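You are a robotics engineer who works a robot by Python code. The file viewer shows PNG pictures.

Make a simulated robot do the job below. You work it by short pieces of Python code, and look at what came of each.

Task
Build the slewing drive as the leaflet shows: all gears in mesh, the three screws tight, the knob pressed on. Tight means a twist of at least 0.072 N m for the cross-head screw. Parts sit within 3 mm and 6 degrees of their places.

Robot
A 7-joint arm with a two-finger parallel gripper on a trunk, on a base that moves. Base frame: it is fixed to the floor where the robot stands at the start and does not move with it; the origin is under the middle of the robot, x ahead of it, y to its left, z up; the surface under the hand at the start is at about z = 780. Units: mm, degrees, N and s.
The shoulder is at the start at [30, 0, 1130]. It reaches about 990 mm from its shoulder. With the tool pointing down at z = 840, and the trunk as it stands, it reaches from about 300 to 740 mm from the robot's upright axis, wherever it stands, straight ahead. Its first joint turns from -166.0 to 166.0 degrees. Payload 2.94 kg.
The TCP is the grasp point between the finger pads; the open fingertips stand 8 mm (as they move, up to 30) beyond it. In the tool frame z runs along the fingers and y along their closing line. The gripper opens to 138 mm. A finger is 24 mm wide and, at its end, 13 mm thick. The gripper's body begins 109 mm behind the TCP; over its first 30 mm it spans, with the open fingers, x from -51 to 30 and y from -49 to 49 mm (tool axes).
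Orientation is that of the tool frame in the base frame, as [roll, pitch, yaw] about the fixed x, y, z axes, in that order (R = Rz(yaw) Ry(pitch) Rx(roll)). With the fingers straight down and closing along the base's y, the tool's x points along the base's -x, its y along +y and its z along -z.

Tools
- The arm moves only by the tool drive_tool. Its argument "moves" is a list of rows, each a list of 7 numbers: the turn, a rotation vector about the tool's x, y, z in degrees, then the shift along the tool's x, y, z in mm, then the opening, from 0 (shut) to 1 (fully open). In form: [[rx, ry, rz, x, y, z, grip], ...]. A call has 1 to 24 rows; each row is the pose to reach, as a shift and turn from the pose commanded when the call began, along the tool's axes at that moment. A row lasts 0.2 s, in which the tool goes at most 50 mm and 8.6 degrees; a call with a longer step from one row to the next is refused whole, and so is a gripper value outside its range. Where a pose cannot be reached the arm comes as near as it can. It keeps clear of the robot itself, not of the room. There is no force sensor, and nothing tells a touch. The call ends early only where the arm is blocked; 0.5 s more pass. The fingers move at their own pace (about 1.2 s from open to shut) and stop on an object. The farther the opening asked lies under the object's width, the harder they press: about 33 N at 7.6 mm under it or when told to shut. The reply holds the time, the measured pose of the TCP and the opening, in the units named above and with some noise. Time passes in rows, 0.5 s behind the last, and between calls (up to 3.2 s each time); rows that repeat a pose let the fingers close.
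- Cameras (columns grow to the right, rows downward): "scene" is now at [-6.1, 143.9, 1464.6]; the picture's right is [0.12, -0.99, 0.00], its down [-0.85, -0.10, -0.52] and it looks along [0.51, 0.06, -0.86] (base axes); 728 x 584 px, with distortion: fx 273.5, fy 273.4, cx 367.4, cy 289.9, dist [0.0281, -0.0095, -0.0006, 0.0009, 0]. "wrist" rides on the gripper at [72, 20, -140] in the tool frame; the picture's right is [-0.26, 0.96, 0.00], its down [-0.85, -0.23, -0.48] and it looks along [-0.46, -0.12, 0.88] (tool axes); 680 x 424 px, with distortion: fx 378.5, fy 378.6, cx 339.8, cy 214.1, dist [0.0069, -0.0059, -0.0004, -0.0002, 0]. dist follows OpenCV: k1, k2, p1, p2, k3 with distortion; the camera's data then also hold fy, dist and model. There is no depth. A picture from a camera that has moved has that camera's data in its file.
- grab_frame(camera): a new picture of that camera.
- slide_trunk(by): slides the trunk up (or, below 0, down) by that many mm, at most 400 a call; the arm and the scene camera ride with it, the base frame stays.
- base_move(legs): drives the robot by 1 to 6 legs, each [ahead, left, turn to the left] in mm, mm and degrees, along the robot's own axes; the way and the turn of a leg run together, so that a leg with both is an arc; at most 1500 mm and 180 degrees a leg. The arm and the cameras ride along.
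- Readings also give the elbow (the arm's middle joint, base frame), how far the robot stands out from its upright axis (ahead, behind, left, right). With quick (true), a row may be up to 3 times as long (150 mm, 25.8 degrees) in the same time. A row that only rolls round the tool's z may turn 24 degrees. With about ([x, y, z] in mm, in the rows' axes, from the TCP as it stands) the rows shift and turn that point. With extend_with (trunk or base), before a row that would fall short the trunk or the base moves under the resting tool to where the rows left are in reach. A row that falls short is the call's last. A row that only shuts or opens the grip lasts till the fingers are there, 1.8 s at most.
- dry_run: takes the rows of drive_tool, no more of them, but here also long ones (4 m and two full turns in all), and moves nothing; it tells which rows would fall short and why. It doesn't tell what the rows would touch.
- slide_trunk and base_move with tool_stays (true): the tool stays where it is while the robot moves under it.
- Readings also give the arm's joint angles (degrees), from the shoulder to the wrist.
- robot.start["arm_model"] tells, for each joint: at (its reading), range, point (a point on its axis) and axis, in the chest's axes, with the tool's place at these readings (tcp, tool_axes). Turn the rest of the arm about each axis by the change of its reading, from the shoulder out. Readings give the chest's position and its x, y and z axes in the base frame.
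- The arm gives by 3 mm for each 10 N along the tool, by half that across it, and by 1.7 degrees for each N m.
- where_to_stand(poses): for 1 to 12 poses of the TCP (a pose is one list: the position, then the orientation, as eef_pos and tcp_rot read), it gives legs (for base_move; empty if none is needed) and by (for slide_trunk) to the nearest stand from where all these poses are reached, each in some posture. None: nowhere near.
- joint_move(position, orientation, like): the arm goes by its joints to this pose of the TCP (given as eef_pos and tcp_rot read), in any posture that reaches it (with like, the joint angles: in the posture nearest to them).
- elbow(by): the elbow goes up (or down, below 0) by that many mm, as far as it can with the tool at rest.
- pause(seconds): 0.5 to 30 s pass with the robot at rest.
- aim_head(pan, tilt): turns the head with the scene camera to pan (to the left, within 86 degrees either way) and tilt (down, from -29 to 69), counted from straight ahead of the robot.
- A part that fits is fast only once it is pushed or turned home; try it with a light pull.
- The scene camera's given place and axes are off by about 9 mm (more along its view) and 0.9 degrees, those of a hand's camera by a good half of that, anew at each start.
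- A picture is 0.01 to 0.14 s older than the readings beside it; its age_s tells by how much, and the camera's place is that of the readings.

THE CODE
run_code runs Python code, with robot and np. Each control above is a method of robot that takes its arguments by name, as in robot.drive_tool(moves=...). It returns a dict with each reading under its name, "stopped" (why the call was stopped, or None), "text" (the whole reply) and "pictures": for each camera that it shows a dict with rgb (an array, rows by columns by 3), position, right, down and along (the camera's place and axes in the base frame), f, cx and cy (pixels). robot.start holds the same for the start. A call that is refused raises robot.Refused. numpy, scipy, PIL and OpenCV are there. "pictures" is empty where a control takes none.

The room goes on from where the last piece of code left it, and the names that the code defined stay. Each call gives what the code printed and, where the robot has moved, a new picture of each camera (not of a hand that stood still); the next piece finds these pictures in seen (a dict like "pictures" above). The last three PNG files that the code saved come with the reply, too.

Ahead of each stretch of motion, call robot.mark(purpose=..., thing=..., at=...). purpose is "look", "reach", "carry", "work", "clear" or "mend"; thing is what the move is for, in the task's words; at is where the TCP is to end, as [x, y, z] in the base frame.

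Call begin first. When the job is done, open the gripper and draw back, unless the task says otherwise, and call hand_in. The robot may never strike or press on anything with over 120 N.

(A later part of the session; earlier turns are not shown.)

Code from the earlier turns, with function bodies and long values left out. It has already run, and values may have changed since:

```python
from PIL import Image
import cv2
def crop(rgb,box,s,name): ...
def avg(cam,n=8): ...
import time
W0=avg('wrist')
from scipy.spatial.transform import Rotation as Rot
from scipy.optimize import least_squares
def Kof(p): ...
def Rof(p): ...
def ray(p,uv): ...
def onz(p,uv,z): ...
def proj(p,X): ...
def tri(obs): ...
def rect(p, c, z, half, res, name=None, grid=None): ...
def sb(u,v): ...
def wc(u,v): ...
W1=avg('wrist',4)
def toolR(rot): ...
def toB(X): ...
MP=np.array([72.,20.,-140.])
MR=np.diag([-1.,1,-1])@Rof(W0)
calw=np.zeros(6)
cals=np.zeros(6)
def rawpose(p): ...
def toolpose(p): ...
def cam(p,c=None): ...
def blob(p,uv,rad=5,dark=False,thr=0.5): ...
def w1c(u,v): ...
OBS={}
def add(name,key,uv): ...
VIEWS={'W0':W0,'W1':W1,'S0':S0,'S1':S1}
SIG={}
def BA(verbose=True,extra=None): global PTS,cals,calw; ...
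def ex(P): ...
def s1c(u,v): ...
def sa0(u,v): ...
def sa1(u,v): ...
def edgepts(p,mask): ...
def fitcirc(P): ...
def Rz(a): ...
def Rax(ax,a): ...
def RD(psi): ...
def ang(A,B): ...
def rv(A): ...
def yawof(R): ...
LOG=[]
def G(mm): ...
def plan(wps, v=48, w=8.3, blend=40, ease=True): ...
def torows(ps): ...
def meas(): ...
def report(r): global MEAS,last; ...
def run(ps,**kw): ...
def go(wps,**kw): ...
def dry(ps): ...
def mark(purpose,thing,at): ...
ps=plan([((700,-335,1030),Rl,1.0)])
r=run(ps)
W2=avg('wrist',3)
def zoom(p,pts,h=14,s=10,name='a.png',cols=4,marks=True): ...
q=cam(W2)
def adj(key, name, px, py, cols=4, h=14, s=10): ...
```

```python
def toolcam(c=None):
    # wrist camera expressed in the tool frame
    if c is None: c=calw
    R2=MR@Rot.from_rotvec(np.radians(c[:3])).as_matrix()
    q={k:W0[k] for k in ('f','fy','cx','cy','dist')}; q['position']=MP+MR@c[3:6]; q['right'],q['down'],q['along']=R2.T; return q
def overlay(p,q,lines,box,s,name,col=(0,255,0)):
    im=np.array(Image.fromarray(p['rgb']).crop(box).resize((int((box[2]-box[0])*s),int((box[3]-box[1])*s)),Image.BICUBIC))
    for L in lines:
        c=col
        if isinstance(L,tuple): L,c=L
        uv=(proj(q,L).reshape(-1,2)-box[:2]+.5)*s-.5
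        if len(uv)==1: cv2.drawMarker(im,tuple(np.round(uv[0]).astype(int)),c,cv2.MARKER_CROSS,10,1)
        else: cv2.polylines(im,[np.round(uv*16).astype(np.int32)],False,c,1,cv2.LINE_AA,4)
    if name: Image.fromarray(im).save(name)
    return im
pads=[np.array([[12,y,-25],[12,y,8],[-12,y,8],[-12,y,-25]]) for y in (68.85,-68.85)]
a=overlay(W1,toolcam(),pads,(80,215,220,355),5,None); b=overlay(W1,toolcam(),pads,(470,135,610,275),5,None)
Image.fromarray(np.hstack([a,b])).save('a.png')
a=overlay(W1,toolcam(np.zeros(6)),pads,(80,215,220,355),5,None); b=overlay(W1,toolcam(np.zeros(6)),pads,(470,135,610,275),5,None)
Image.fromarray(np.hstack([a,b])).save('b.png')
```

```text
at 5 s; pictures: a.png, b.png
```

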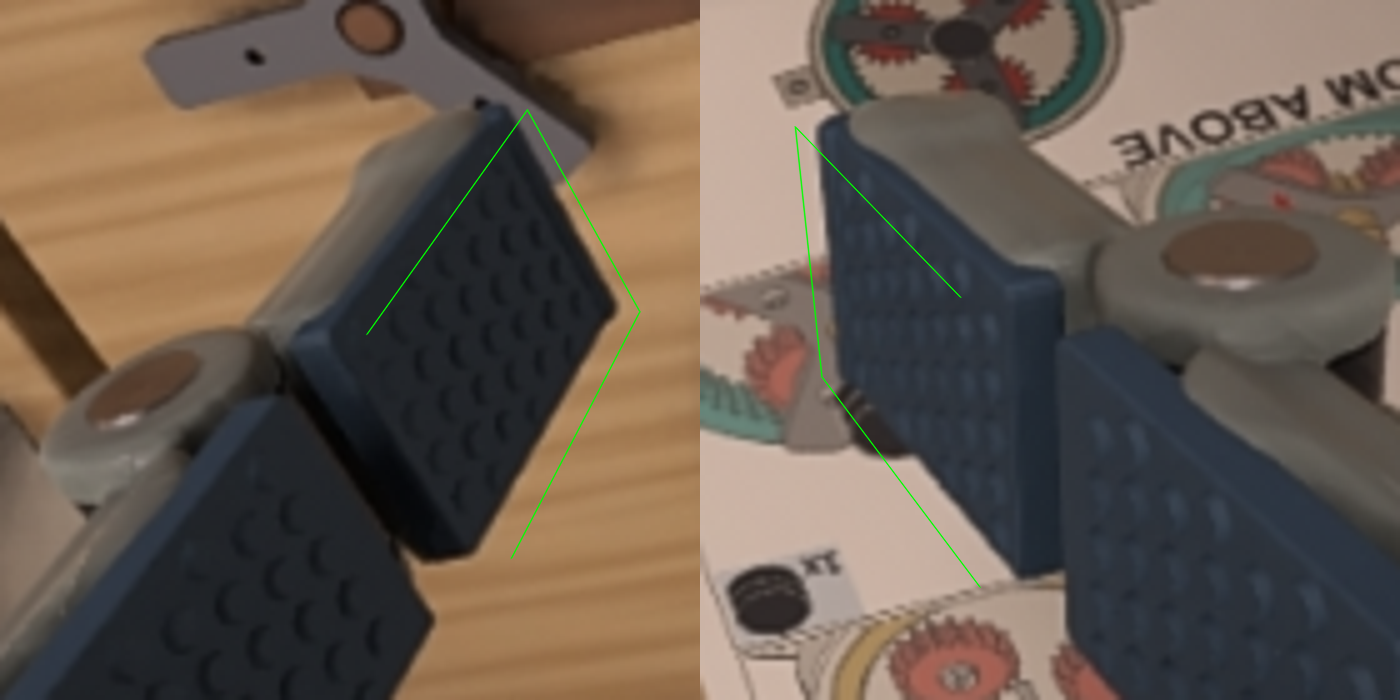

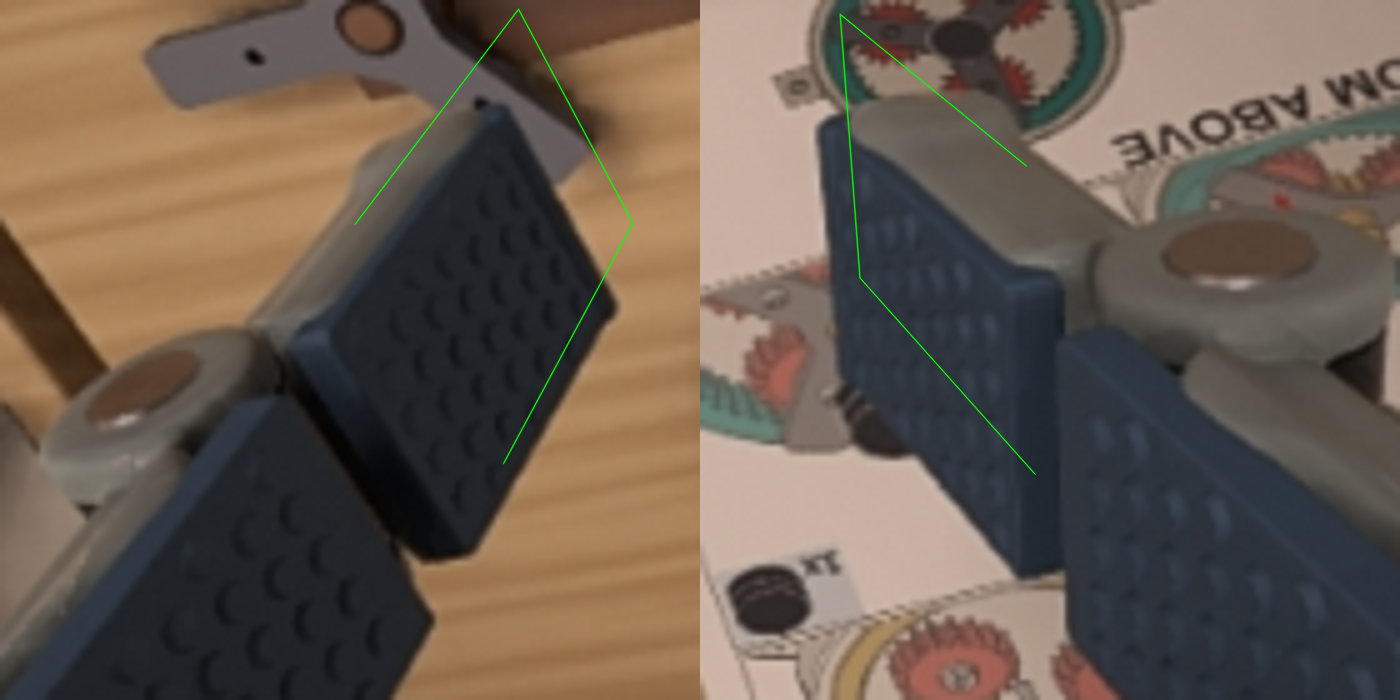

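```python
FING=[([12,-68.85,8],(80+508.5/5-.5,215+104.5/5-.5)),([-12,-68.85,8],(80+621.5/5-.5,215+312.5/5-.5)),([12,68.85,8],(470+118.5/5-.5,135+120.5/5-.5)),([-12,68.85,8],(470+139.5/5-.5,135+374.5/5-.5))]
from scipy.sparse import lil_matrix
def BA(verbose=True,extra=None,useS=True):
    global calw,cals,PTS
    names=[n for n in OBS if len([k for k in OBS[n] if useS or k[0]=='W'])>=2]
    X0=np.array([tri([(cam(VIEWS[k]),uv) for k,uv in OBS[n].items()])[0] for n in names])
    keys=sorted({k for n in names for k in OBS[n] if useS or k[0]=='W'})
    byk={k:([i for i,n in enumerate(names) if k in OBS[n]],np.array([OBS[n][k] for n in names if k in OBS[n]]),np.array([SIG.get(n,0.5) if k[0]=='W' else 0.6 for n in names if k in OBS[n]])) for k in keys}
    def res(x):
        X=x[12:].reshape(-1,3); out=[x[:3]/0.6,x[3:6]/5,x[6:9]/0.7,x[9:12]/6]
        for k in keys:
            ii,uv,s=byk[k]; q=cam(VIEWS[k],x[:6] if k[0]=='W' else x[6:12])
            out.append(((proj(q,X[ii]).reshape(-1,2)-uv)/s[:,None]).ravel())
        out.append((proj(toolcam(x[:6]),[f[0] for f in FING])-np.array([f[1] for f in FING])).ravel()/2.0)
        if extra: out.append(extra(dict(zip(names,X))))
        return np.concatenate(out)
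    s=least_squares(res,np.r_[calw,cals,X0.ravel()],loss='soft_l1')
    calw=s.x[:6];cals=s.x[6:12];PTS=dict(zip(names,s.x[12:].reshape(-1,3)))
    C=np.linalg.inv(s.jac.T@s.jac)
    print('calw',calw,'+-',np.sqrt(np.diag(C))[:6]); print('cals',cals,'+-',np.sqrt(np.diag(C))[6:12])
    print('fing',(proj(toolcam(),[f[0] for f in FING])-np.array([f[1] for f in FING])).ravel())
    for n in names:
        if verbose is True or (verbose and n in verbose): print(n,PTS[n],{k:float(np.round(np.linalg.norm(proj(cam(VIEWS[k]),PTS[n])-uv),2)) for k,uv in OBS[n].items()})
BA(extra=ex)
def circ(c,r,n=90): a=np.linspace(0,2*np.pi,n+1); return np.c_[c[0]+r*np.cos(a),c[1]+r*np.sin(a),np.full(n+1,c[2])]
a=rect(cam(W2),(618,-320),789,90,3.8,None,10); b=rect(cam(W1),(618,-320),789,90,3.8,None,10)
Image.fromarray(np.hstack([a,b])).save('a.png')
```

```text
calw [ 0.53 -0.79  0.38  3.91 -7.25 -1.75] +- [0.12 0.1  0.12 0.77 0.65 1.15]
cals [ 0.12 -0.91  0.12 -2.16 -0.67  3.48] +- [0.22 0.22 0.17 3.16 3.17 2.31]
fing [ 1.12  1.51  1.49  1.06 -1.74 -0.09 -0.67  0.16]
lugR [ 456.34 -210.15  780.89] {'W0': 0.32, 'W1': 0.81, 'S0': 0.68, 'S1': 0.24, 'W2': 0.43}
holdL [ 466.49 -294.72  776.6 ] {'W0': 0.19, 'W1': 0.16, 'S0': 0.25, 'S1': 0.21}
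holdR [ 465.46 -423.89  776.48] {'W0': 0.34, 'W1': 0.21, 'S0': 0.32, 'S1': 0.12}
postF [ 495.54 -117.45  822.04] {'W0': 0.03, 'W1': 0.04, 'S1': 0.09, 'W2': 0.09}
postR [ 438.92 -149.58  822.3 ] {'W0': 0.1, 'W1': 0.13, 'S1': 0.21, 'W2': 0.09}
spH1 [ 583.94 -486.88  792.  ] {'W0': 0.01, 'W1': 0.03, 'S0': 0.14, 'S1': 0.09}
spH2 [ 616.17 -543.7   791.98] {'W0': 0.06, 'W1': 0.06, 'S0': 0.12, 'S1': 0.29}
peg [ 615.26 -504.26  794.7 ] {'W0': 0.2, 'W1': 0.06, 'S0': 0.43, 'S1': 0.26}
gearB0 [ 645.06 -193.26  788.04] {'W0': 0.21, 'W1': 0.21, 'S0': 0.21, 'S1': 0.01, 'W2': 0.22}
scr1 [ 467.02 -321.92  799.38] {'W0': 0.27, 'W1': 0.21}
scr2 [ 466.58 -358.06  800.  ] {'W0': 0.03, 'W1': 0.02}
scr3 [ 466.05 -394.81  799.3 ] {'W0': 0.13, 'W1': 0.1}
barA [ 586.29 -241.82  784.04] {'W0': 0.56, 'W1': 0.37, 'W2': 0.58}
barB [ 646.34 -242.79  784.79] {'W0': 0.9, 'W1': 0.59, 'W2': 0.42}
hA [ 455.63 -283.08  776.4 ] {'W0': 0.04, 'W1': 0.03}
hB [ 478.06 -284.06  777.54] {'W0': 0.27, 'W1': 0.23}
hC [ 452.83 -426.98  783.68] {'W0': 0.05, 'W1': 0.04}
hD [ 477.38 -431.99  774.92] {'W0': 0.19, 'W1': 0.15}
lugC1 [ 444.94 -219.68  780.7 ] {'W0': 0.8, 'W1': 0.36, 'W2': 0.69}
lugC2 [ 468.73 -220.07  779.34] {'W0': 0.68, 'W1': 0.29, 'W2': 0.6}
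lfTR [ 761.41 -105.07 1043.01] {'S0': 0.24, 'S1': 0.05, 'W1': 0.06}
lfTL [ 741.72  311.76 1047.92] {'S0': 0.37, 'S1': 0.45}
lfBL [595.8  309.72 786.34] {'S0': 0.2, 'S1': 0.22}
lfBR [ 611.88 -108.8   782.88] {'S0': 0.11, 'S1': 0.51, 'W1': 0.11}
lugL [456.78 -24.36 782.37] {'S0': 0.15, 'S1': 0.17, 'W0': 0.05}
postL [439.38 -84.32 822.43] {'S0': 0.18, 'S1': 0.36, 'W0': 0.09, 'W2': 0.17}
gearA0 [ 372.56 -360.89  788.55] {'S0': 0.32, 'S1': 0.31, 'W0': 0.09}
at 5 s; pictures: a.png
```

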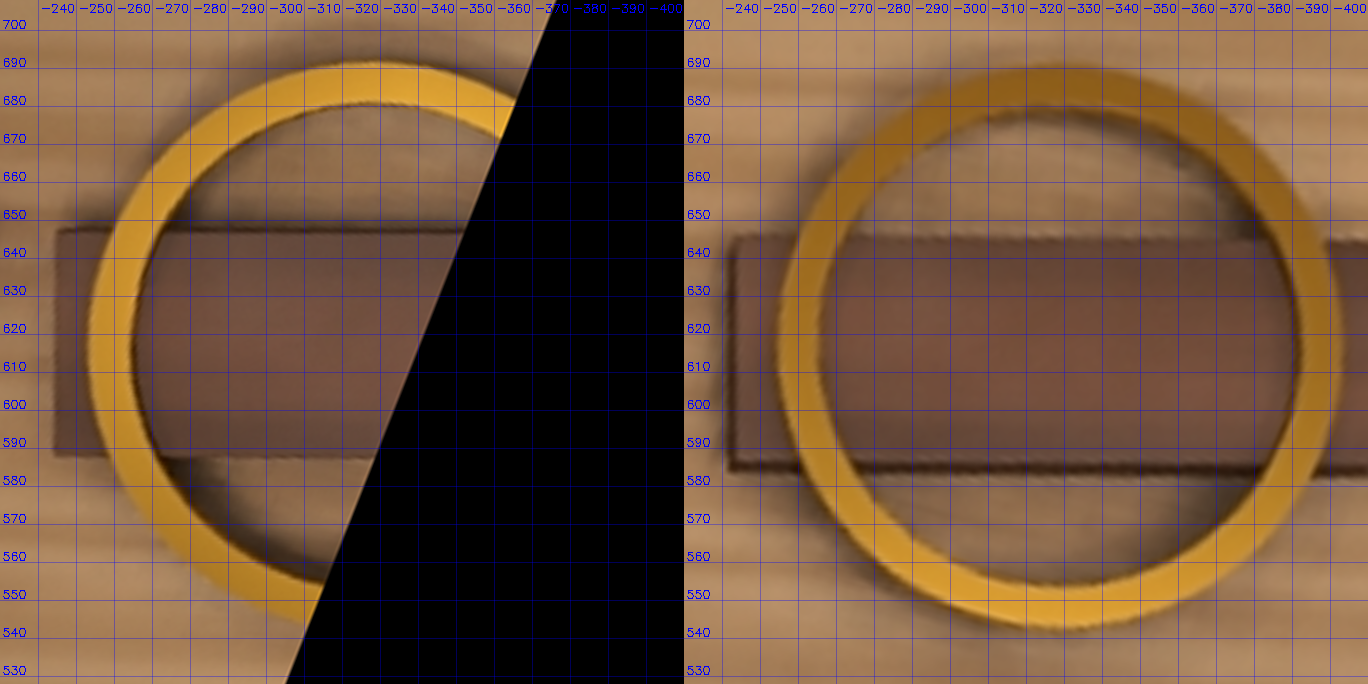

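```python
mark('reach','washer ring',(686.5,-328,812))
r=go([((686.5,-328,865),RD(90),G(30))],v=40)
W3=avg('wrist',3); VIEWS['W3']=W3
w=r['grip_width']/2
pads=[np.array([[12,y,0],[12,y,30],[-12,y,30],[-12,y,0]]) for y in (w,-w)]
overlay(W3,toolcam(),pads,(230,120,450,330),5,'a.png')
overlay(W3,cam(W3),[circ((617.5,-328.5,787),74.2),circ((617.5,-328.5,787),63.5)],(0,0,680,424),2,'b.png');
```

```text
t 6.7 stopped None | tcp [ 685.72 -329.38  864.77] yaw 89.71 | meas-cmd [-0.78 -1.38 -0.23] [ 0.21 -0.   -0.29] | grip 29.5 | q [9.2, 49.3, -5.0, 81.2, 5.1, 49.6, -105.7]
at 7 s; pictures: scene, wrist, a.png, b.png
```

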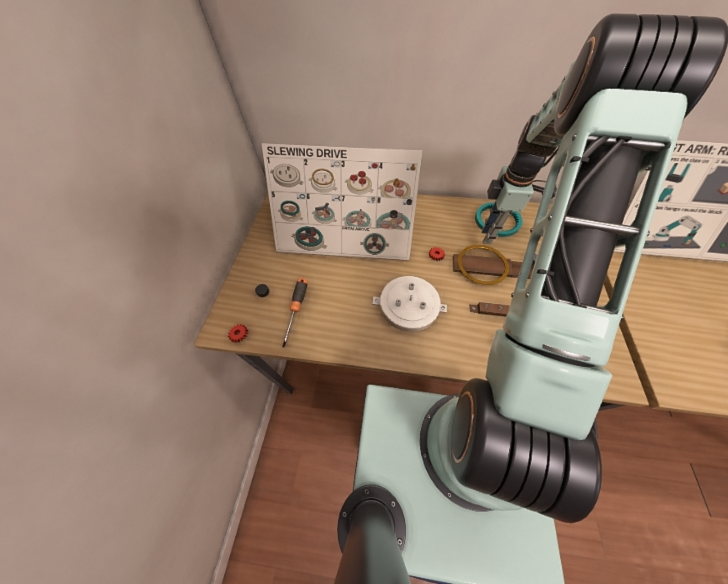

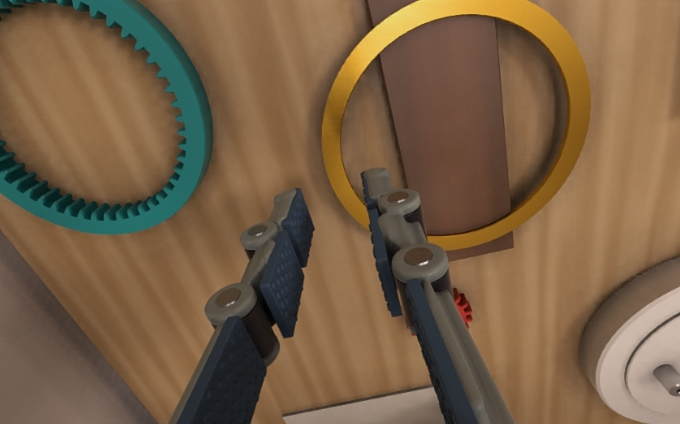

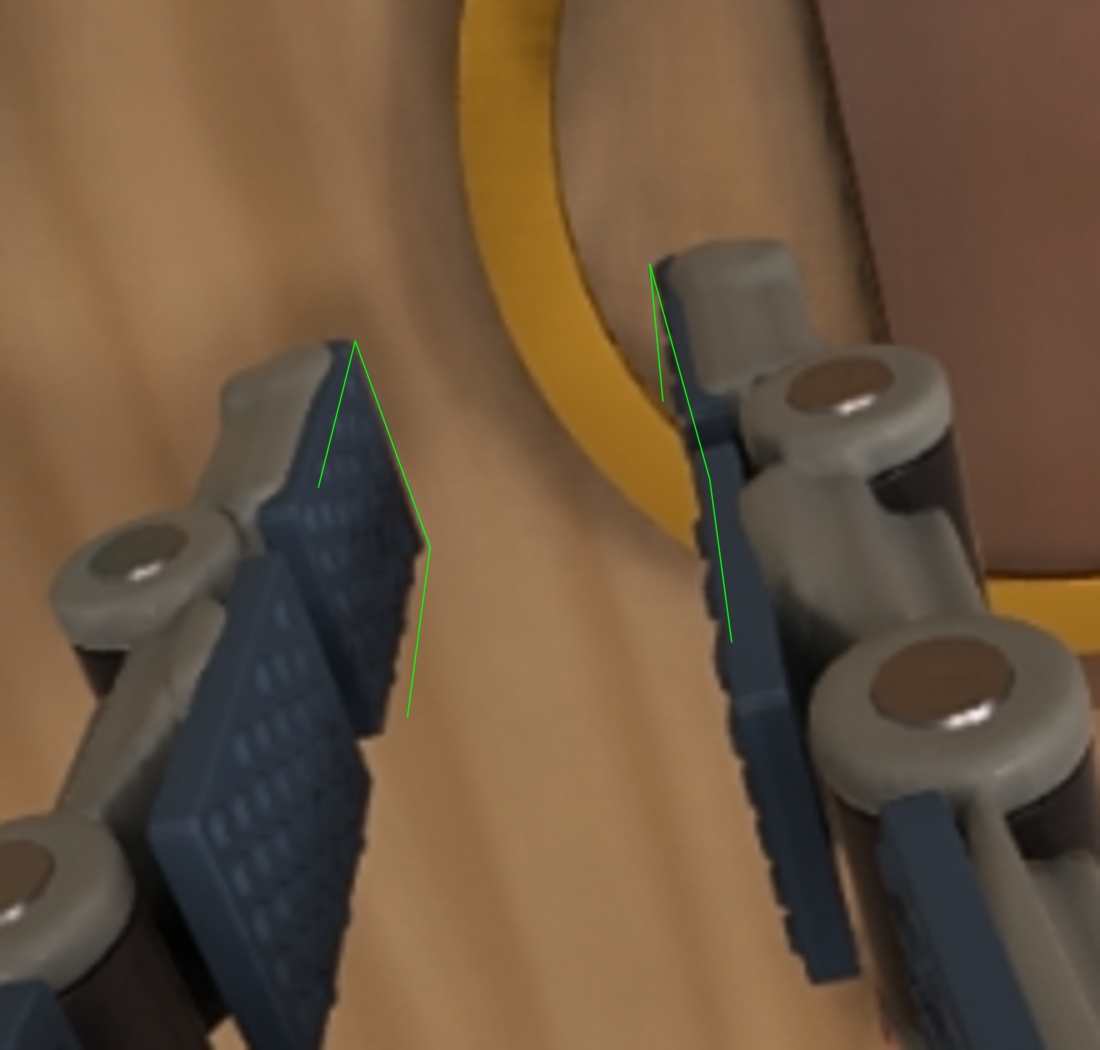

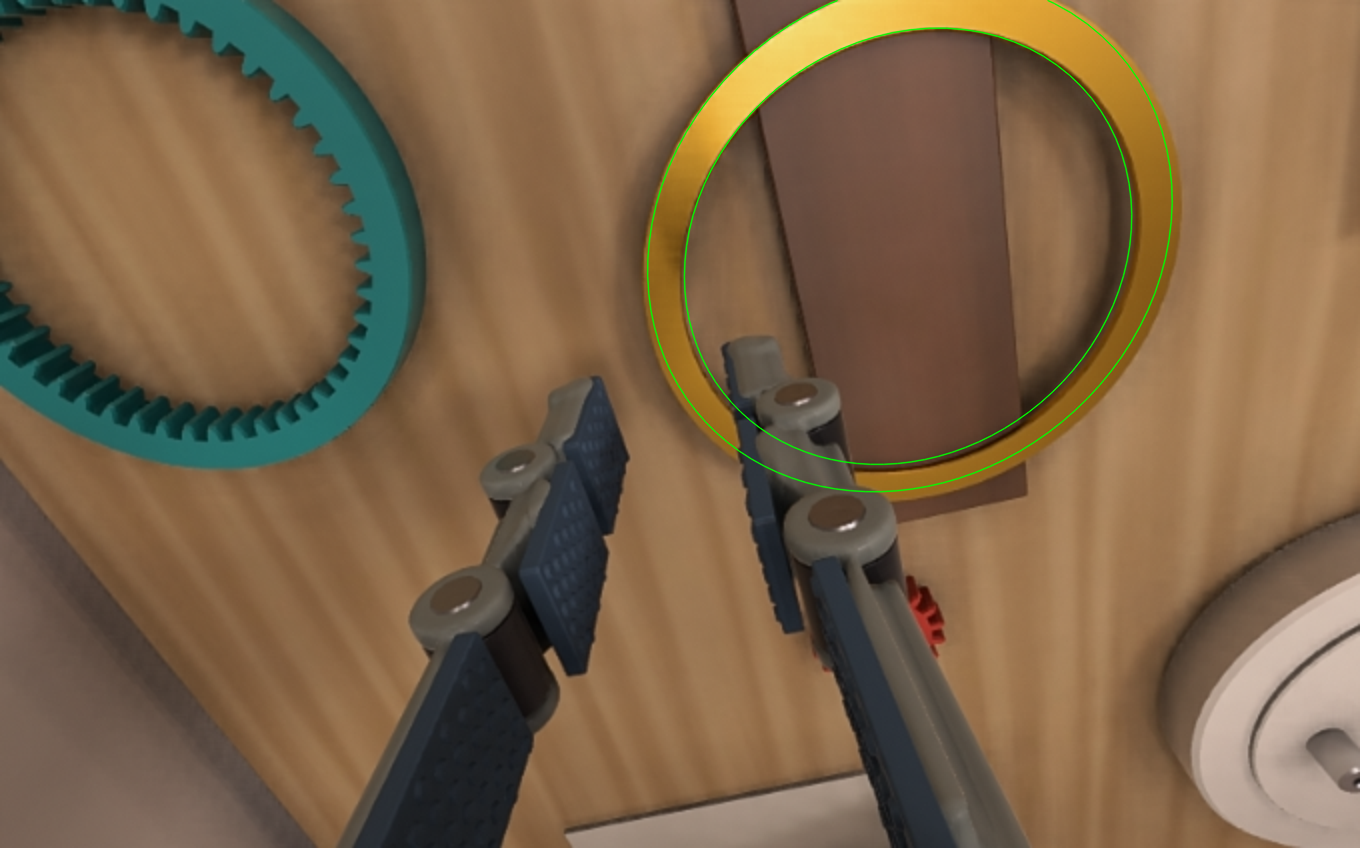

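```python
from scipy.ndimage import map_coordinates, gaussian_filter1d
def findedges(p,uv,nrm,rng=4,pol=None,minstr=8,w=None):
    img=p.get('f32',p['rgb'].astype(np.float32)); ts=np.arange(-rng-2,rng+2.01,.25)
    tan=np.c_[-nrm[:,1],nrm[:,0]]; prof=0
    for o in (-1,0,1):
        X=uv[:,None,:]+nrm[:,None,:]*ts[None,:,None]+o*tan[:,None,:]
        prof=prof+np.stack([map_coordinates(img[...,c],[X[...,1],X[...,0]],order=1,mode='nearest') for c in range(3)],-1)/3
    d=gaussian_filter1d(prof,2,axis=1,order=1)*4
    if w is None: s=np.linalg.norm(d,axis=2)
    else: s=d@np.array(w,float)
    s[:,:8]=-1e9; s[:,-8:]=-1e9
    i=s.argmax(1); k=np.arange(len(uv)); ok=(i>8)&(i<len(ts)-9)&(s[k,i]>minstr)
    i=np.clip(i,9,len(ts)-10); a,b,c=s[k,i-1],s[k,i],s[k,i+1]
    t=ts[i]+.25*np.clip(.5*(a-c)/np.minimum(a-2*b+c,-1e-6),-1,1)
    e=uv+nrm*t[:,None]; H,Wd=img.shape[:2]
    ok&=(e[:,0]>3)&(e[:,0]<Wd-4)&(e[:,1]>3)&(e[:,1]<H-4)
    return e,ok
def fingermask(p):
    # crude: pixels covered by the fingers, by colour (blue pads / grey links) is unreliable -> use polygons given per view
    return p.get('mask')
PAR={}; EDG={}
def circpts(P,spec,a):
    cx,cy,r,z=[(P[s] if isinstance(s,str) else (s(P) if callable(s) else s)) for s in spec]
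    return np.c_[cx+r*np.cos(a),cy+r*np.sin(a),np.full(len(a),z)]
def addcirc(tag,key,spec,side,rng=4,w=None,n=120,sig=0.5,minstr=8,excl=None,margin=0.15,arc=None):
    # side: +1 arcs whose outward normal faces away from camera, -1 facing the camera, 0 all ; w: colour weights for gradient going outward
    p=VIEWS[key]; q=cam(p); a=np.linspace(0,2*np.pi,n,endpoint=False); X=circpts(PAR,spec,a)
    no=np.c_[np.cos(a),np.sin(a),0*a]; d=X-q['position']; fac=(no*d).sum(1)/np.linalg.norm(d,axis=1)
    m=np.ones(n,bool) if side==0 else fac*side>margin*0.3
    if arc is not None: m&=((np.degrees(a)-arc[0])%360)<((arc[1]-arc[0])%360)
    m&=((X-q['position'])@q['along'])>20
    uv=proj(q,X); t=proj(q,circpts(PAR,spec,a+1e-3))-uv; t/=np.linalg.norm(t,axis=1)[:,None]; nr=np.c_[t[:,1],-t[:,0]]
    nr*=np.sign((nr*(proj(q,X+no*.1)-uv)).sum(1))[:,None]
    e,ok=findedges(p,uv,nr,rng,minstr=minstr,w=w); m&=ok
    for poly in (excl or [])+p.get('excl',[]):
        m&=np.array([cv2.pointPolygonTest(np.array(poly,np.float32),(float(x),float(y)),False)<0 for x,y in e])
    EDG[(tag,key)]=(spec,a[m],e[m],nr[m],sig); return int(m.sum())
def BA(verbose=True,extra=None,useS=True,fix=False):
    global calw,cals,PTS
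    names=[n for n in OBS if len([k for k in OBS[n] if useS or k[0]=='W'])>=2]
    X0=np.array([tri([(cam(VIEWS[k]),uv) for k,uv in OBS[n].items()])[0] for n in names])
    keys=sorted({k for n in names for k in OBS[n] if useS or k[0]=='W'}); pn=list(PAR); p0=np.array([PAR[k] for k in pn]); o=12+len(pn)
    byk={k:([i for i,n in enumerate(names) if k in OBS[n]],np.array([OBS[n][k] for n in names if k in OBS[n]]),np.array([SIG.get(n,0.5) if k[0]=='W' else 0.6 for n in names if k in OBS[n]])) for k in keys}
    allk=set(keys)|{k for t,k in EDG}
    def res(x,split=False):
        X=x[o:].reshape(-1,3); P=dict(zip(pn,x[12:o])); out=[x[:3]/0.6,x[3:6]/5,x[6:9]/0.7,x[9:12]/6,(x[12:o]-p0)/20]
        Q={k:cam(VIEWS[k],x[:6] if k[0]=='W' else x[6:12]) for k in allk}
        for k in keys:
            ii,uv,s=byk[k]; out.append(((proj(Q[k],X[ii]).reshape(-1,2)-uv)/s[:,None]).ravel())
        out.append((proj(toolcam(x[:6]),[f[0] for f in FING])-np.array([f[1] for f in FING])).ravel()/2.0)
        er={}
        for (t,k),(spec,a,e,nr,sig) in EDG.items():
            if len(a)>1: er[t,k]=((proj(Q[k],circpts(P,spec,a)).reshape(-1,2)-e)*nr).sum(1); out.append(er[t,k]/sig)
        if extra: out.append(extra({**dict(zip(names,X)),**P}))
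        return er if split else np.concatenate(out)
    s=least_squares(res,np.r_[calw,cals,p0,X0.ravel()],loss='cauchy',f_scale=1.5)
    calw=s.x[:6];cals=s.x[6:12];PTS=dict(zip(names,s.x[o:].reshape(-1,3))); PAR.update(zip(pn,s.x[12:o]))
    C=np.linalg.pinv(s.jac.T@s.jac)
    print('calw',calw,'+-',np.sqrt(np.diag(C))[:6]); print('cals',cals)
    print('fing',(proj(toolcam(),[f[0] for f in FING])-np.array([f[1] for f in FING])).ravel())
    print({k:round(float(v),2) for k,v in PAR.items()})
    if verbose:
        print({t+k:(len(v),round(float(np.median(v)),2),round(float(np.median(abs(v))),2)) for (t,k),v in res(s.x,True).items()})
    for n in names:
        if verbose is True or (verbose and n in verbose): print(n,PTS[n],{k:float(np.round(np.linalg.norm(proj(cam(VIEWS[k]),PTS[n])-uv),2)) for k,uv in OBS[n].items()})
PAR.update(wx=617.5,wy=-328.5,wzt=791,wzb=789,wro=74,wri=63.3)
W3['excl']=[[(355,165),(395,160),(440,225),(520,424),(370,424)]]
add('barA','W3',(513.3,247.3))
def washer(rng):
    for k in ['W0','W1','W2','W3']:
        addcirc('wot',k,('wx','wy','wro','wzt'),1,rng,w=(-.5,-.3,1)); addcirc('wob',k,('wx','wy','wro','wzb'),-1,rng,w=(-.5,-.3,1))
        addcirc('wit',k,('wx','wy','wri','wzt'),-1,rng,w=(.5,.3,-1)); addcirc('wib',k,('wx','wy','wri','wzb'),1,rng,w=(.5,.3,-1))
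t0=time.time(); washer(5); BA(False,ex); washer(2); BA(True,ex); print(time.time()-t0)
overlay(W3,cam(W3),[circ((PAR['wx'],PAR['wy'],PAR['wzt']),PAR['wro']),circ((PAR['wx'],PAR['wy'],PAR['wzt']),PAR['wri'])],(300,0,620,280),4,'b.png');
```

```text
calw [  0.04  -1.14   0.27   6.7  -10.27  -3.43] +- [0.05 0.07 0.04 0.53 0.37 0.44]
cals [ 0.23 -0.58 -0.07 -6.28  0.68  2.71]
fing [-0.52  4.3  -0.17  2.96 -7.2   4.8  -5.86  4.17]
{'wx': 616.71, 'wy': -329.48, 'wzt': 792.77, 'wzb': 790.59, 'wro': 74.23, 'wri': 63.43}
calw [  0.03  -1.14   0.27   6.68 -10.38  -3.38] +- [0.04 0.07 0.04 0.53 0.37 0.44]
cals [ 0.23 -0.57 -0.07 -6.36  0.77  2.78]
fing [-0.53  4.51 -0.17  3.17 -7.1   5.01 -5.76  4.39]
{'wx': 616.71, 'wy': -329.5, 'wzt': 792.62, 'wzb': 790.47, 'wro': 74.25, 'wri': 63.44}
{'wotW0': (66, 0.1, 0.12), 'wobW0': (48, -0.03, 0.09), 'witW0': (50, -0.07, 0.13), 'wibW0': (64, 0.14, 0.22), 'wotW1': (68, 0.08, 0.09), 'wobW1': (45, 0.03, 0.16), 'witW1': (46, 0.15, 0.15), 'wibW1': (67, 0.05, 0.13), 'wotW2': (56, 0.1, 0.12), 'witW2': (4, 0.46, 0.46), 'wibW2': (55, 0.02, 0.12), 'wotW3': (66, -0.11, 0.12), 'wobW3': (13, -0.91, 0.91), 'witW3': (24, 0.11, 0.13), 'wibW3': (64, -0.3, 0.32)}
lugR [ 457.19 -210.75  781.63] {'W0': 0.82, 'W1': 0.54, 'S0': 0.84, 'S1': 0.3, 'W2': 0.53}
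holdL [ 466.98 -295.56  777.76] {'W0': 0.39, 'W1': 0.19, 'S0': 0.09, 'S1': 0.25}
holdR [ 465.99 -425.35  777.74] {'W0': 0.5, 'W1': 0.19, 'S0': 0.53, 'S1': 0.17}
postF [ 495.84 -117.84  822.35] {'W0': 0.17, 'W1': 0.08, 'S1': 0.07, 'W2': 0.07}
postR [ 439.33 -149.89  822.34] {'W0': 0.18, 'W1': 0.04, 'S1': 0.25, 'W2': 0.09}
spH1 [ 583.91 -487.51  796.03] {'W0': 0.25, 'W1': 0.16, 'S0': 0.15, 'S1': 0.11}
spH2 [ 616.38 -544.88  796.02] {'W0': 0.25, 'W1': 0.12, 'S0': 0.2, 'S1': 0.41}
peg [ 615.43 -505.29  798.48] {'W0': 0.06, 'W1': 0.08, 'S0': 0.32, 'S1': 0.24}
gearB0 [ 645.23 -194.08  789.76] {'W0': 0.45, 'W1': 0.17, 'S0': 0.17, 'S1': 0.09, 'W2': 0.18}
scr1 [ 467.17 -322.34  801.64] {'W0': 0.48, 'W1': 0.42}
scr2 [ 466.75 -358.57  802.23] {'W0': 0.32, 'W1': 0.26}
scr3 [ 466.24 -395.44  801.59] {'W0': 0.36, 'W1': 0.26}
barA [ 586.57 -242.39  786.58] {'W0': 0.99, 'W1': 0.42, 'W2': 0.61, 'W3': 0.51}
barB [ 646.41 -243.74  786.93] {'W0': 0.99, 'W1': 0.65, 'W2': 0.31}
hA [ 456.09 -284.01  777.25] {'W0': 0.3, 'W1': 0.26}
hB [ 478.5  -284.97  778.65] {'W0': 0.51, 'W1': 0.45}
hC [ 453.06 -427.81  786.1 ] {'W0': 0.33, 'W1': 0.25}
hD [ 477.67 -433.01  777.37] {'W0': 0.16, 'W1': 0.13}
lugC1 [ 445.69 -220.19  780.97] {'W0': 0.37, 'W1': 0.28, 'W2': 0.29}
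lugC2 [ 469.44 -220.65  779.88] {'W0': 0.28, 'W1': 0.24, 'W2': 0.25}
lfTR [ 760.75 -103.75 1044.37] {'S0': 0.24, 'S1': 0.22, 'W1': 0.02}
lfTL [ 740.37  312.83 1047.12] {'S0': 0.25, 'S1': 0.29}
lfBL [595.62 309.34 784.82] {'S0': 0.11, 'S1': 0.12}
lfBR [ 612.75 -109.51  782.96] {'S0': 0.06, 'S1': 0.45, 'W1': 0.13}
lugL [457.3  -25.23 781.28] {'S0': 0.12, 'S1': 0.25, 'W0': 0.03}
postL [439.77 -84.68 822.47] {'S0': 0.14, 'S1': 0.38, 'W0': 0.18, 'W2': 0.09}
gearA0 [ 372.56 -361.69  790.85] {'S0': 0.31, 'S1': 0.28, 'W0': 0.08}
17.575151443481445
at 7 s; pictures: b.png
```

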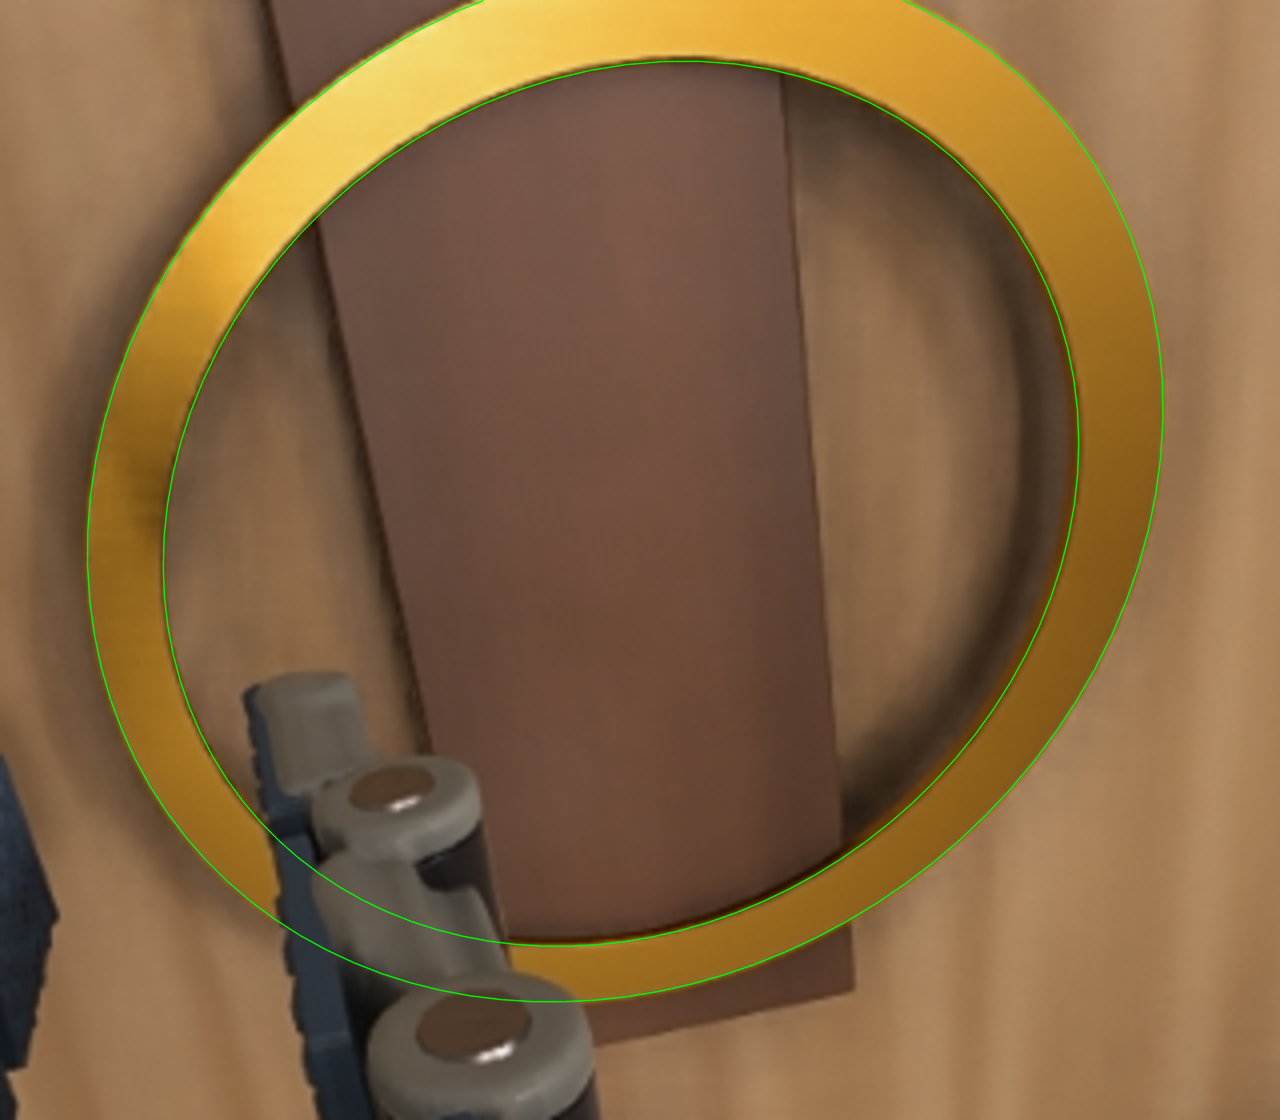

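```python
calk=np.zeros(3); DV={}
def cam(p,c=None,dv=None,kk=None):
    iswrist=p['rgb'].shape[1]==680
    if c is None: c=calw if iswrist else cals
    o,Rc=rawpose(p)
    if dv is None: dv=DV.get(p.get('key'))
    if dv is not None and iswrist:
        tp=o-Rc@MR.T@MP; D=Rot.from_rotvec(np.radians(dv[:3])).as_matrix(); o=tp+D@(o-tp)+dv[3:]; Rc=D@Rc
    R2=Rc@Rot.from_rotvec(np.radians(c[:3])).as_matrix()
    q=dict(p); q['position']=o+Rc@c[3:6]; q['right'],q['down'],q['along']=R2.T
    if iswrist:
        if kk is None: kk=calk
        q['f']=p['f']+kk[0]; q['fy']=p['fy']+kk[0]; q['cx']=p['cx']+kk[1]; q['cy']=p['cy']+kk[2]
    return q
def toolcam(c=None,kk=None):
    if c is None: c=calw
    if kk is None: kk=calk
    R2=MR@Rot.from_rotvec(np.radians(c[:3])).as_matrix()
    q={'f':W0['f']+kk[0],'fy':W0['fy']+kk[0],'cx':W0['cx']+kk[1],'cy':W0['cy']+kk[2],'dist':W0['dist']}; q['position']=MP+MR@c[3:6]; q['right'],q['down'],q['along']=R2.T; return q
def Rof(p):
    M=np.array([p['right'],p['down'],p['along']]).T
    if abs(M.T@M-np.eye(3)).max()<1e-9: return M
    u,s,vt=np.linalg.svd(M); return u@vt
def BA(verbose=True,extra=None,useS=True,sv=(0.1,0.5),sk=(1.,1.,1.),sf=2.0):
    global calw,cals,PTS,calk
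    for k in VIEWS: VIEWS[k]['key']=k
    names=[n for n in OBS if len([k for k in OBS[n] if useS or k[0]=='W'])>=2]
    X0=np.array([tri([(cam(VIEWS[k]),uv) for k,uv in OBS[n].items()])[0] for n in names])
    keys=sorted({k for n in names for k in OBS[n] if useS or k[0]=='W'}); pn=list(PAR); p0=np.array([PAR[k] for k in pn])
    byk={k:([i for i,n in enumerate(names) if k in OBS[n]],np.array([OBS[n][k] for n in names if k in OBS[n]]),np.array([SIG.get(n,0.5) if k[0]=='W' else 0.6 for n in names if k in OBS[n]])) for k in keys}
    allk=sorted(set(keys)|{k for t,k in EDG}); wk=[k for k in allk if k[0]=='W']
    o1=15+6*len(wk); o=o1+len(pn); svv=np.repeat(sv,3)
    def rob(r): return np.sign(r)*np.sqrt(2.25*np.log1p(r*r/2.25))
    def res(x,split=False):
        X=x[o:].reshape(-1,3); P=dict(zip(pn,x[o1:o])); dv=dict(zip(wk,x[15:o1].reshape(-1,6)))
        out=[x[:3]/0.6,x[3:6]/5,x[6:9]/0.7,x[9:12]/6,x[12:15]/np.array(sk),(x[15:o1].reshape(-1,6)/svv).ravel(),(x[o1:o]-p0)/20]
        Q={k:cam(VIEWS[k],x[:6] if k[0]=='W' else x[6:12],dv.get(k),x[12:15]) for k in allk}
        for k in keys:
            ii,uv,s=byk[k]; out.append(rob(((proj(Q[k],X[ii]).reshape(-1,2)-uv)/s[:,None]).ravel()))
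        out.append((proj(toolcam(x[:6],x[12:15]),[f[0] for f in FING])-np.array([f[1] for f in FING])).ravel()/sf)
        er={}
        for (t,k),(spec,a,e,nr,sig) in EDG.items():
            if len(a)>1: er[t,k]=((proj(Q[k],circpts(P,spec,a)).reshape(-1,2)-e)*nr).sum(1); out.append(rob(er[t,k]/sig))
        if extra: out.append(extra({**dict(zip(names,X)),**P}))
        return er if split else np.concatenate(out)
    s=least_squares(res,np.r_[calw,cals,calk,np.ravel([DV.get(k,np.zeros(6)) for k in wk]),p0,X0.ravel()],x_scale='jac',max_nfev=25,ftol=1e-5)
    calw=s.x[:6];cals=s.x[6:12];calk=s.x[12:15];DV.update(zip(wk,s.x[15:o1].reshape(-1,6)));PTS=dict(zip(names,s.x[o:].reshape(-1,3))); PAR.update(zip(pn,s.x[o1:o]))
    C=np.linalg.pinv(s.jac.T@s.jac)
    print('cost %.1f'%s.cost,'calw',calw,'+-',np.sqrt(np.diag(C))[:6],'calk',calk); print('cals',cals)
    print('fing',(proj(toolcam(),[f[0] for f in FING])-np.array([f[1] for f in FING])).ravel())
    for k in wk: print(k,DV[k])
    print({k:round(float(v),2) for k,v in PAR.items()})
    if verbose:
        print({t+k:(len(v),round(float(np.median(v)),2),round(float(np.median(abs(v))),2)) for (t,k),v in res(s.x,True).items()})
    for n in names:
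        if verbose is True or (verbose and n in verbose): print(n,PTS[n],{k:float(np.round(np.linalg.norm(proj(cam(VIEWS[k]),PTS[n])-uv),2)) for k,uv in OBS[n].items()})
BA(False,ex,sv=(.001,.001),sk=(3,3,3))
BA(False,ex,sv=(.1,.5),sk=(.01,.01,.01))
BA(['postF','holdL','lugR','barA','gearB0'],ex,sv=(.15,.7),sk=(1,1,1))
for l in LOG: print(l[3]-l[1],rv(l[4]@l[2].T))
```

```text
cost 105.4 calw [ 0.1  -1.03  0.11  5.32 -9.74 -0.73] +- [0.11 0.08 0.04 0.48 0.35 0.54] calk [-1.91 -0.72 -0.01]
cals [ 0.28 -0.63 -0.26 -5.28  1.99  3.63]
fing [-0.98  3.36 -0.51  2.56 -3.43  3.66 -2.55  3.75]
W0 [-0. -0.  0.  0. -0.  0.]
W1 [ 0.  0. -0. -0.  0. -0.]
W2 [ 0. -0. -0.  0.  0.  0.]
W3 [-0.  0.  0. -0. -0. -0.]
{'wx': 617.61, 'wy': -328.98, 'wzt': 791.85, 'wzb': 789.79, 'wro': 74.16, 'wri': 63.34}
cost 73.7 calw [ 0.22 -0.66  0.02  3.81 -7.72 -0.61] +- [0.08 0.1  0.15 0.59 0.49 0.88] calk [-0. -0. -0.]
cals [ 0.31 -0.94 -0.41 -0.08  0.78  5.63]
fing [-0.81 -0.4  -0.38 -0.55 -0.87 -0.55 -0.29  0.04]
W0 [-0.01 -0.05  0.04  0.52 -0.19 -0.07]
W1 [-0.04  0.03 -0.02 -0.42  0.09  0.69]
W2 [-0.02 -0.02 -0.04  0.02 -0.13 -0.14]
W3 [-0.01  0.05 -0.   -0.2   0.23 -0.45]
{'wx': 618.61, 'wy': -328.0, 'wzt': 793.29, 'wzb': 791.3, 'wro': 73.66, 'wri': 62.89}
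cost 71.1 calw [ 0.3  -0.68  0.02  3.49 -7.67 -0.38] +- [0.14 0.15 0.17 0.65 0.54 0.99] calk [-0.52 -0.49 -0.43]
cals [ 0.31 -0.91 -0.41 -0.57  1.03  5.32]
fing [-0.44 -0.38 -0.07 -0.51 -0.41 -0.53  0.13  0.07]
W0 [-0.04 -0.03  0.03  0.46 -0.22 -0.  ]
W1 [-0.04  0.02 -0.03 -0.38  0.02  0.71]
W2 [-0.   -0.05 -0.04  0.03 -0.08 -0.12]
W3 [-0.03  0.08  0.01 -0.23  0.26 -0.52]
{'wx': 618.57, 'wy': -328.06, 'wzt': 793.1, 'wzb': 791.12, 'wro': 73.75, 'wri': 62.95}
{'wotW0': (66, -0.05, 0.07), 'wobW0': (48, -0.01, 0.08), 'witW0': (50, -0.02, 0.08), 'wibW0': (64, -0.07, 0.13), 'wotW1': (68, 0.03, 0.05), 'wobW1': (45, -0.07, 0.1), 'witW1': (46, 0.11, 0.12), 'wibW1': (67, -0.02, 0.09), 'wotW2': (56, 0.04, 0.06), 'witW2': (4, -0.02, 0.04), 'wibW2': (55, -0.06, 0.08), 'wotW3': (66, 0.05, 0.1), 'wobW3': (13, -0.73, 0.73), 'witW3': (24, 0.26, 0.26), 'wibW3': (64, -0.09, 0.31)}
lugR [ 458.52 -211.32  782.49] {'W0': 0.35, 'W1': 0.51, 'S0': 0.73, 'S1': 0.18, 'W2': 0.59}
holdL [ 468.58 -294.8   781.33] {'W0': 0.23, 'W1': 0.24, 'S0': 0.46, 'S1': 0.28}
postF [ 496.58 -118.59  823.47] {'W0': 0.11, 'W1': 0.12, 'S1': 0.15, 'W2': 0.08}
gearB0 [ 645.93 -193.26  790.7 ] {'W0': 0.17, 'W1': 0.18, 'S0': 0.1, 'S1': 0.25, 'W2': 0.07}
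barA [ 587.97 -241.86  787.09] {'W0': 0.64, 'W1': 0.53, 'W2': 0.27, 'W3': 0.48}
[-0.87  0.23  0.52] [ 0.08 -0.07 -0.07]
[-0.96  0.51  0.83] [-0.21 -0.2   0.09]
at 7 s; pictures: none, as the robot has not moved
```

```python
BA(False,ex,sv=(.06,.5),sk=(.01,.01,.01))
c=(PTS['postF']+PTS['postR']+PTS['postL'])/3; print(c,[np.linalg.norm(PTS[k]-c) for k in ('postF','postR','postL')])
crop(W3['rgb'],(560,240,680,424),6,'a.png')
crop(W2['rgb'],(500,40,680,200),7,'b.png')
a=rect(cam(W0),c,807,95,3.6,None,10); b=rect(cam(W2),c,807,95,3.6,None,10)
Image.fromarray(np.hstack([a,b])).save('c.png')
```

```text
cost 74.4 calw [ 0.2  -0.66  0.02  3.79 -7.76 -0.67] +- [0.07 0.09 0.14 0.57 0.48 0.87] calk [-0. -0. -0.]
cals [ 0.31 -0.95 -0.41 -0.04  0.73  5.55]
fing [-0.7  -0.39 -0.28 -0.56 -0.87 -0.48 -0.3   0.08]
W0 [-0.   -0.03  0.04  0.6  -0.16 -0.04]
W1 [-0.02  0.02 -0.02 -0.52  0.03  0.69]
W2 [-0.01 -0.01 -0.03  0.08 -0.14 -0.17]
W3 [-0.    0.02 -0.   -0.24  0.27 -0.45]
{'wx': 618.62, 'wy': -327.98, 'wzt': 793.27, 'wzb': 791.27, 'wro': 73.67, 'wri': 62.9}
[ 459.34 -118.62  823.74] [np.float64(37.37328197303515), np.float64(37.420910453366794), np.float64(37.47640948263827)]
at 7 s; pictures: a.png, b.png, c.png
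```

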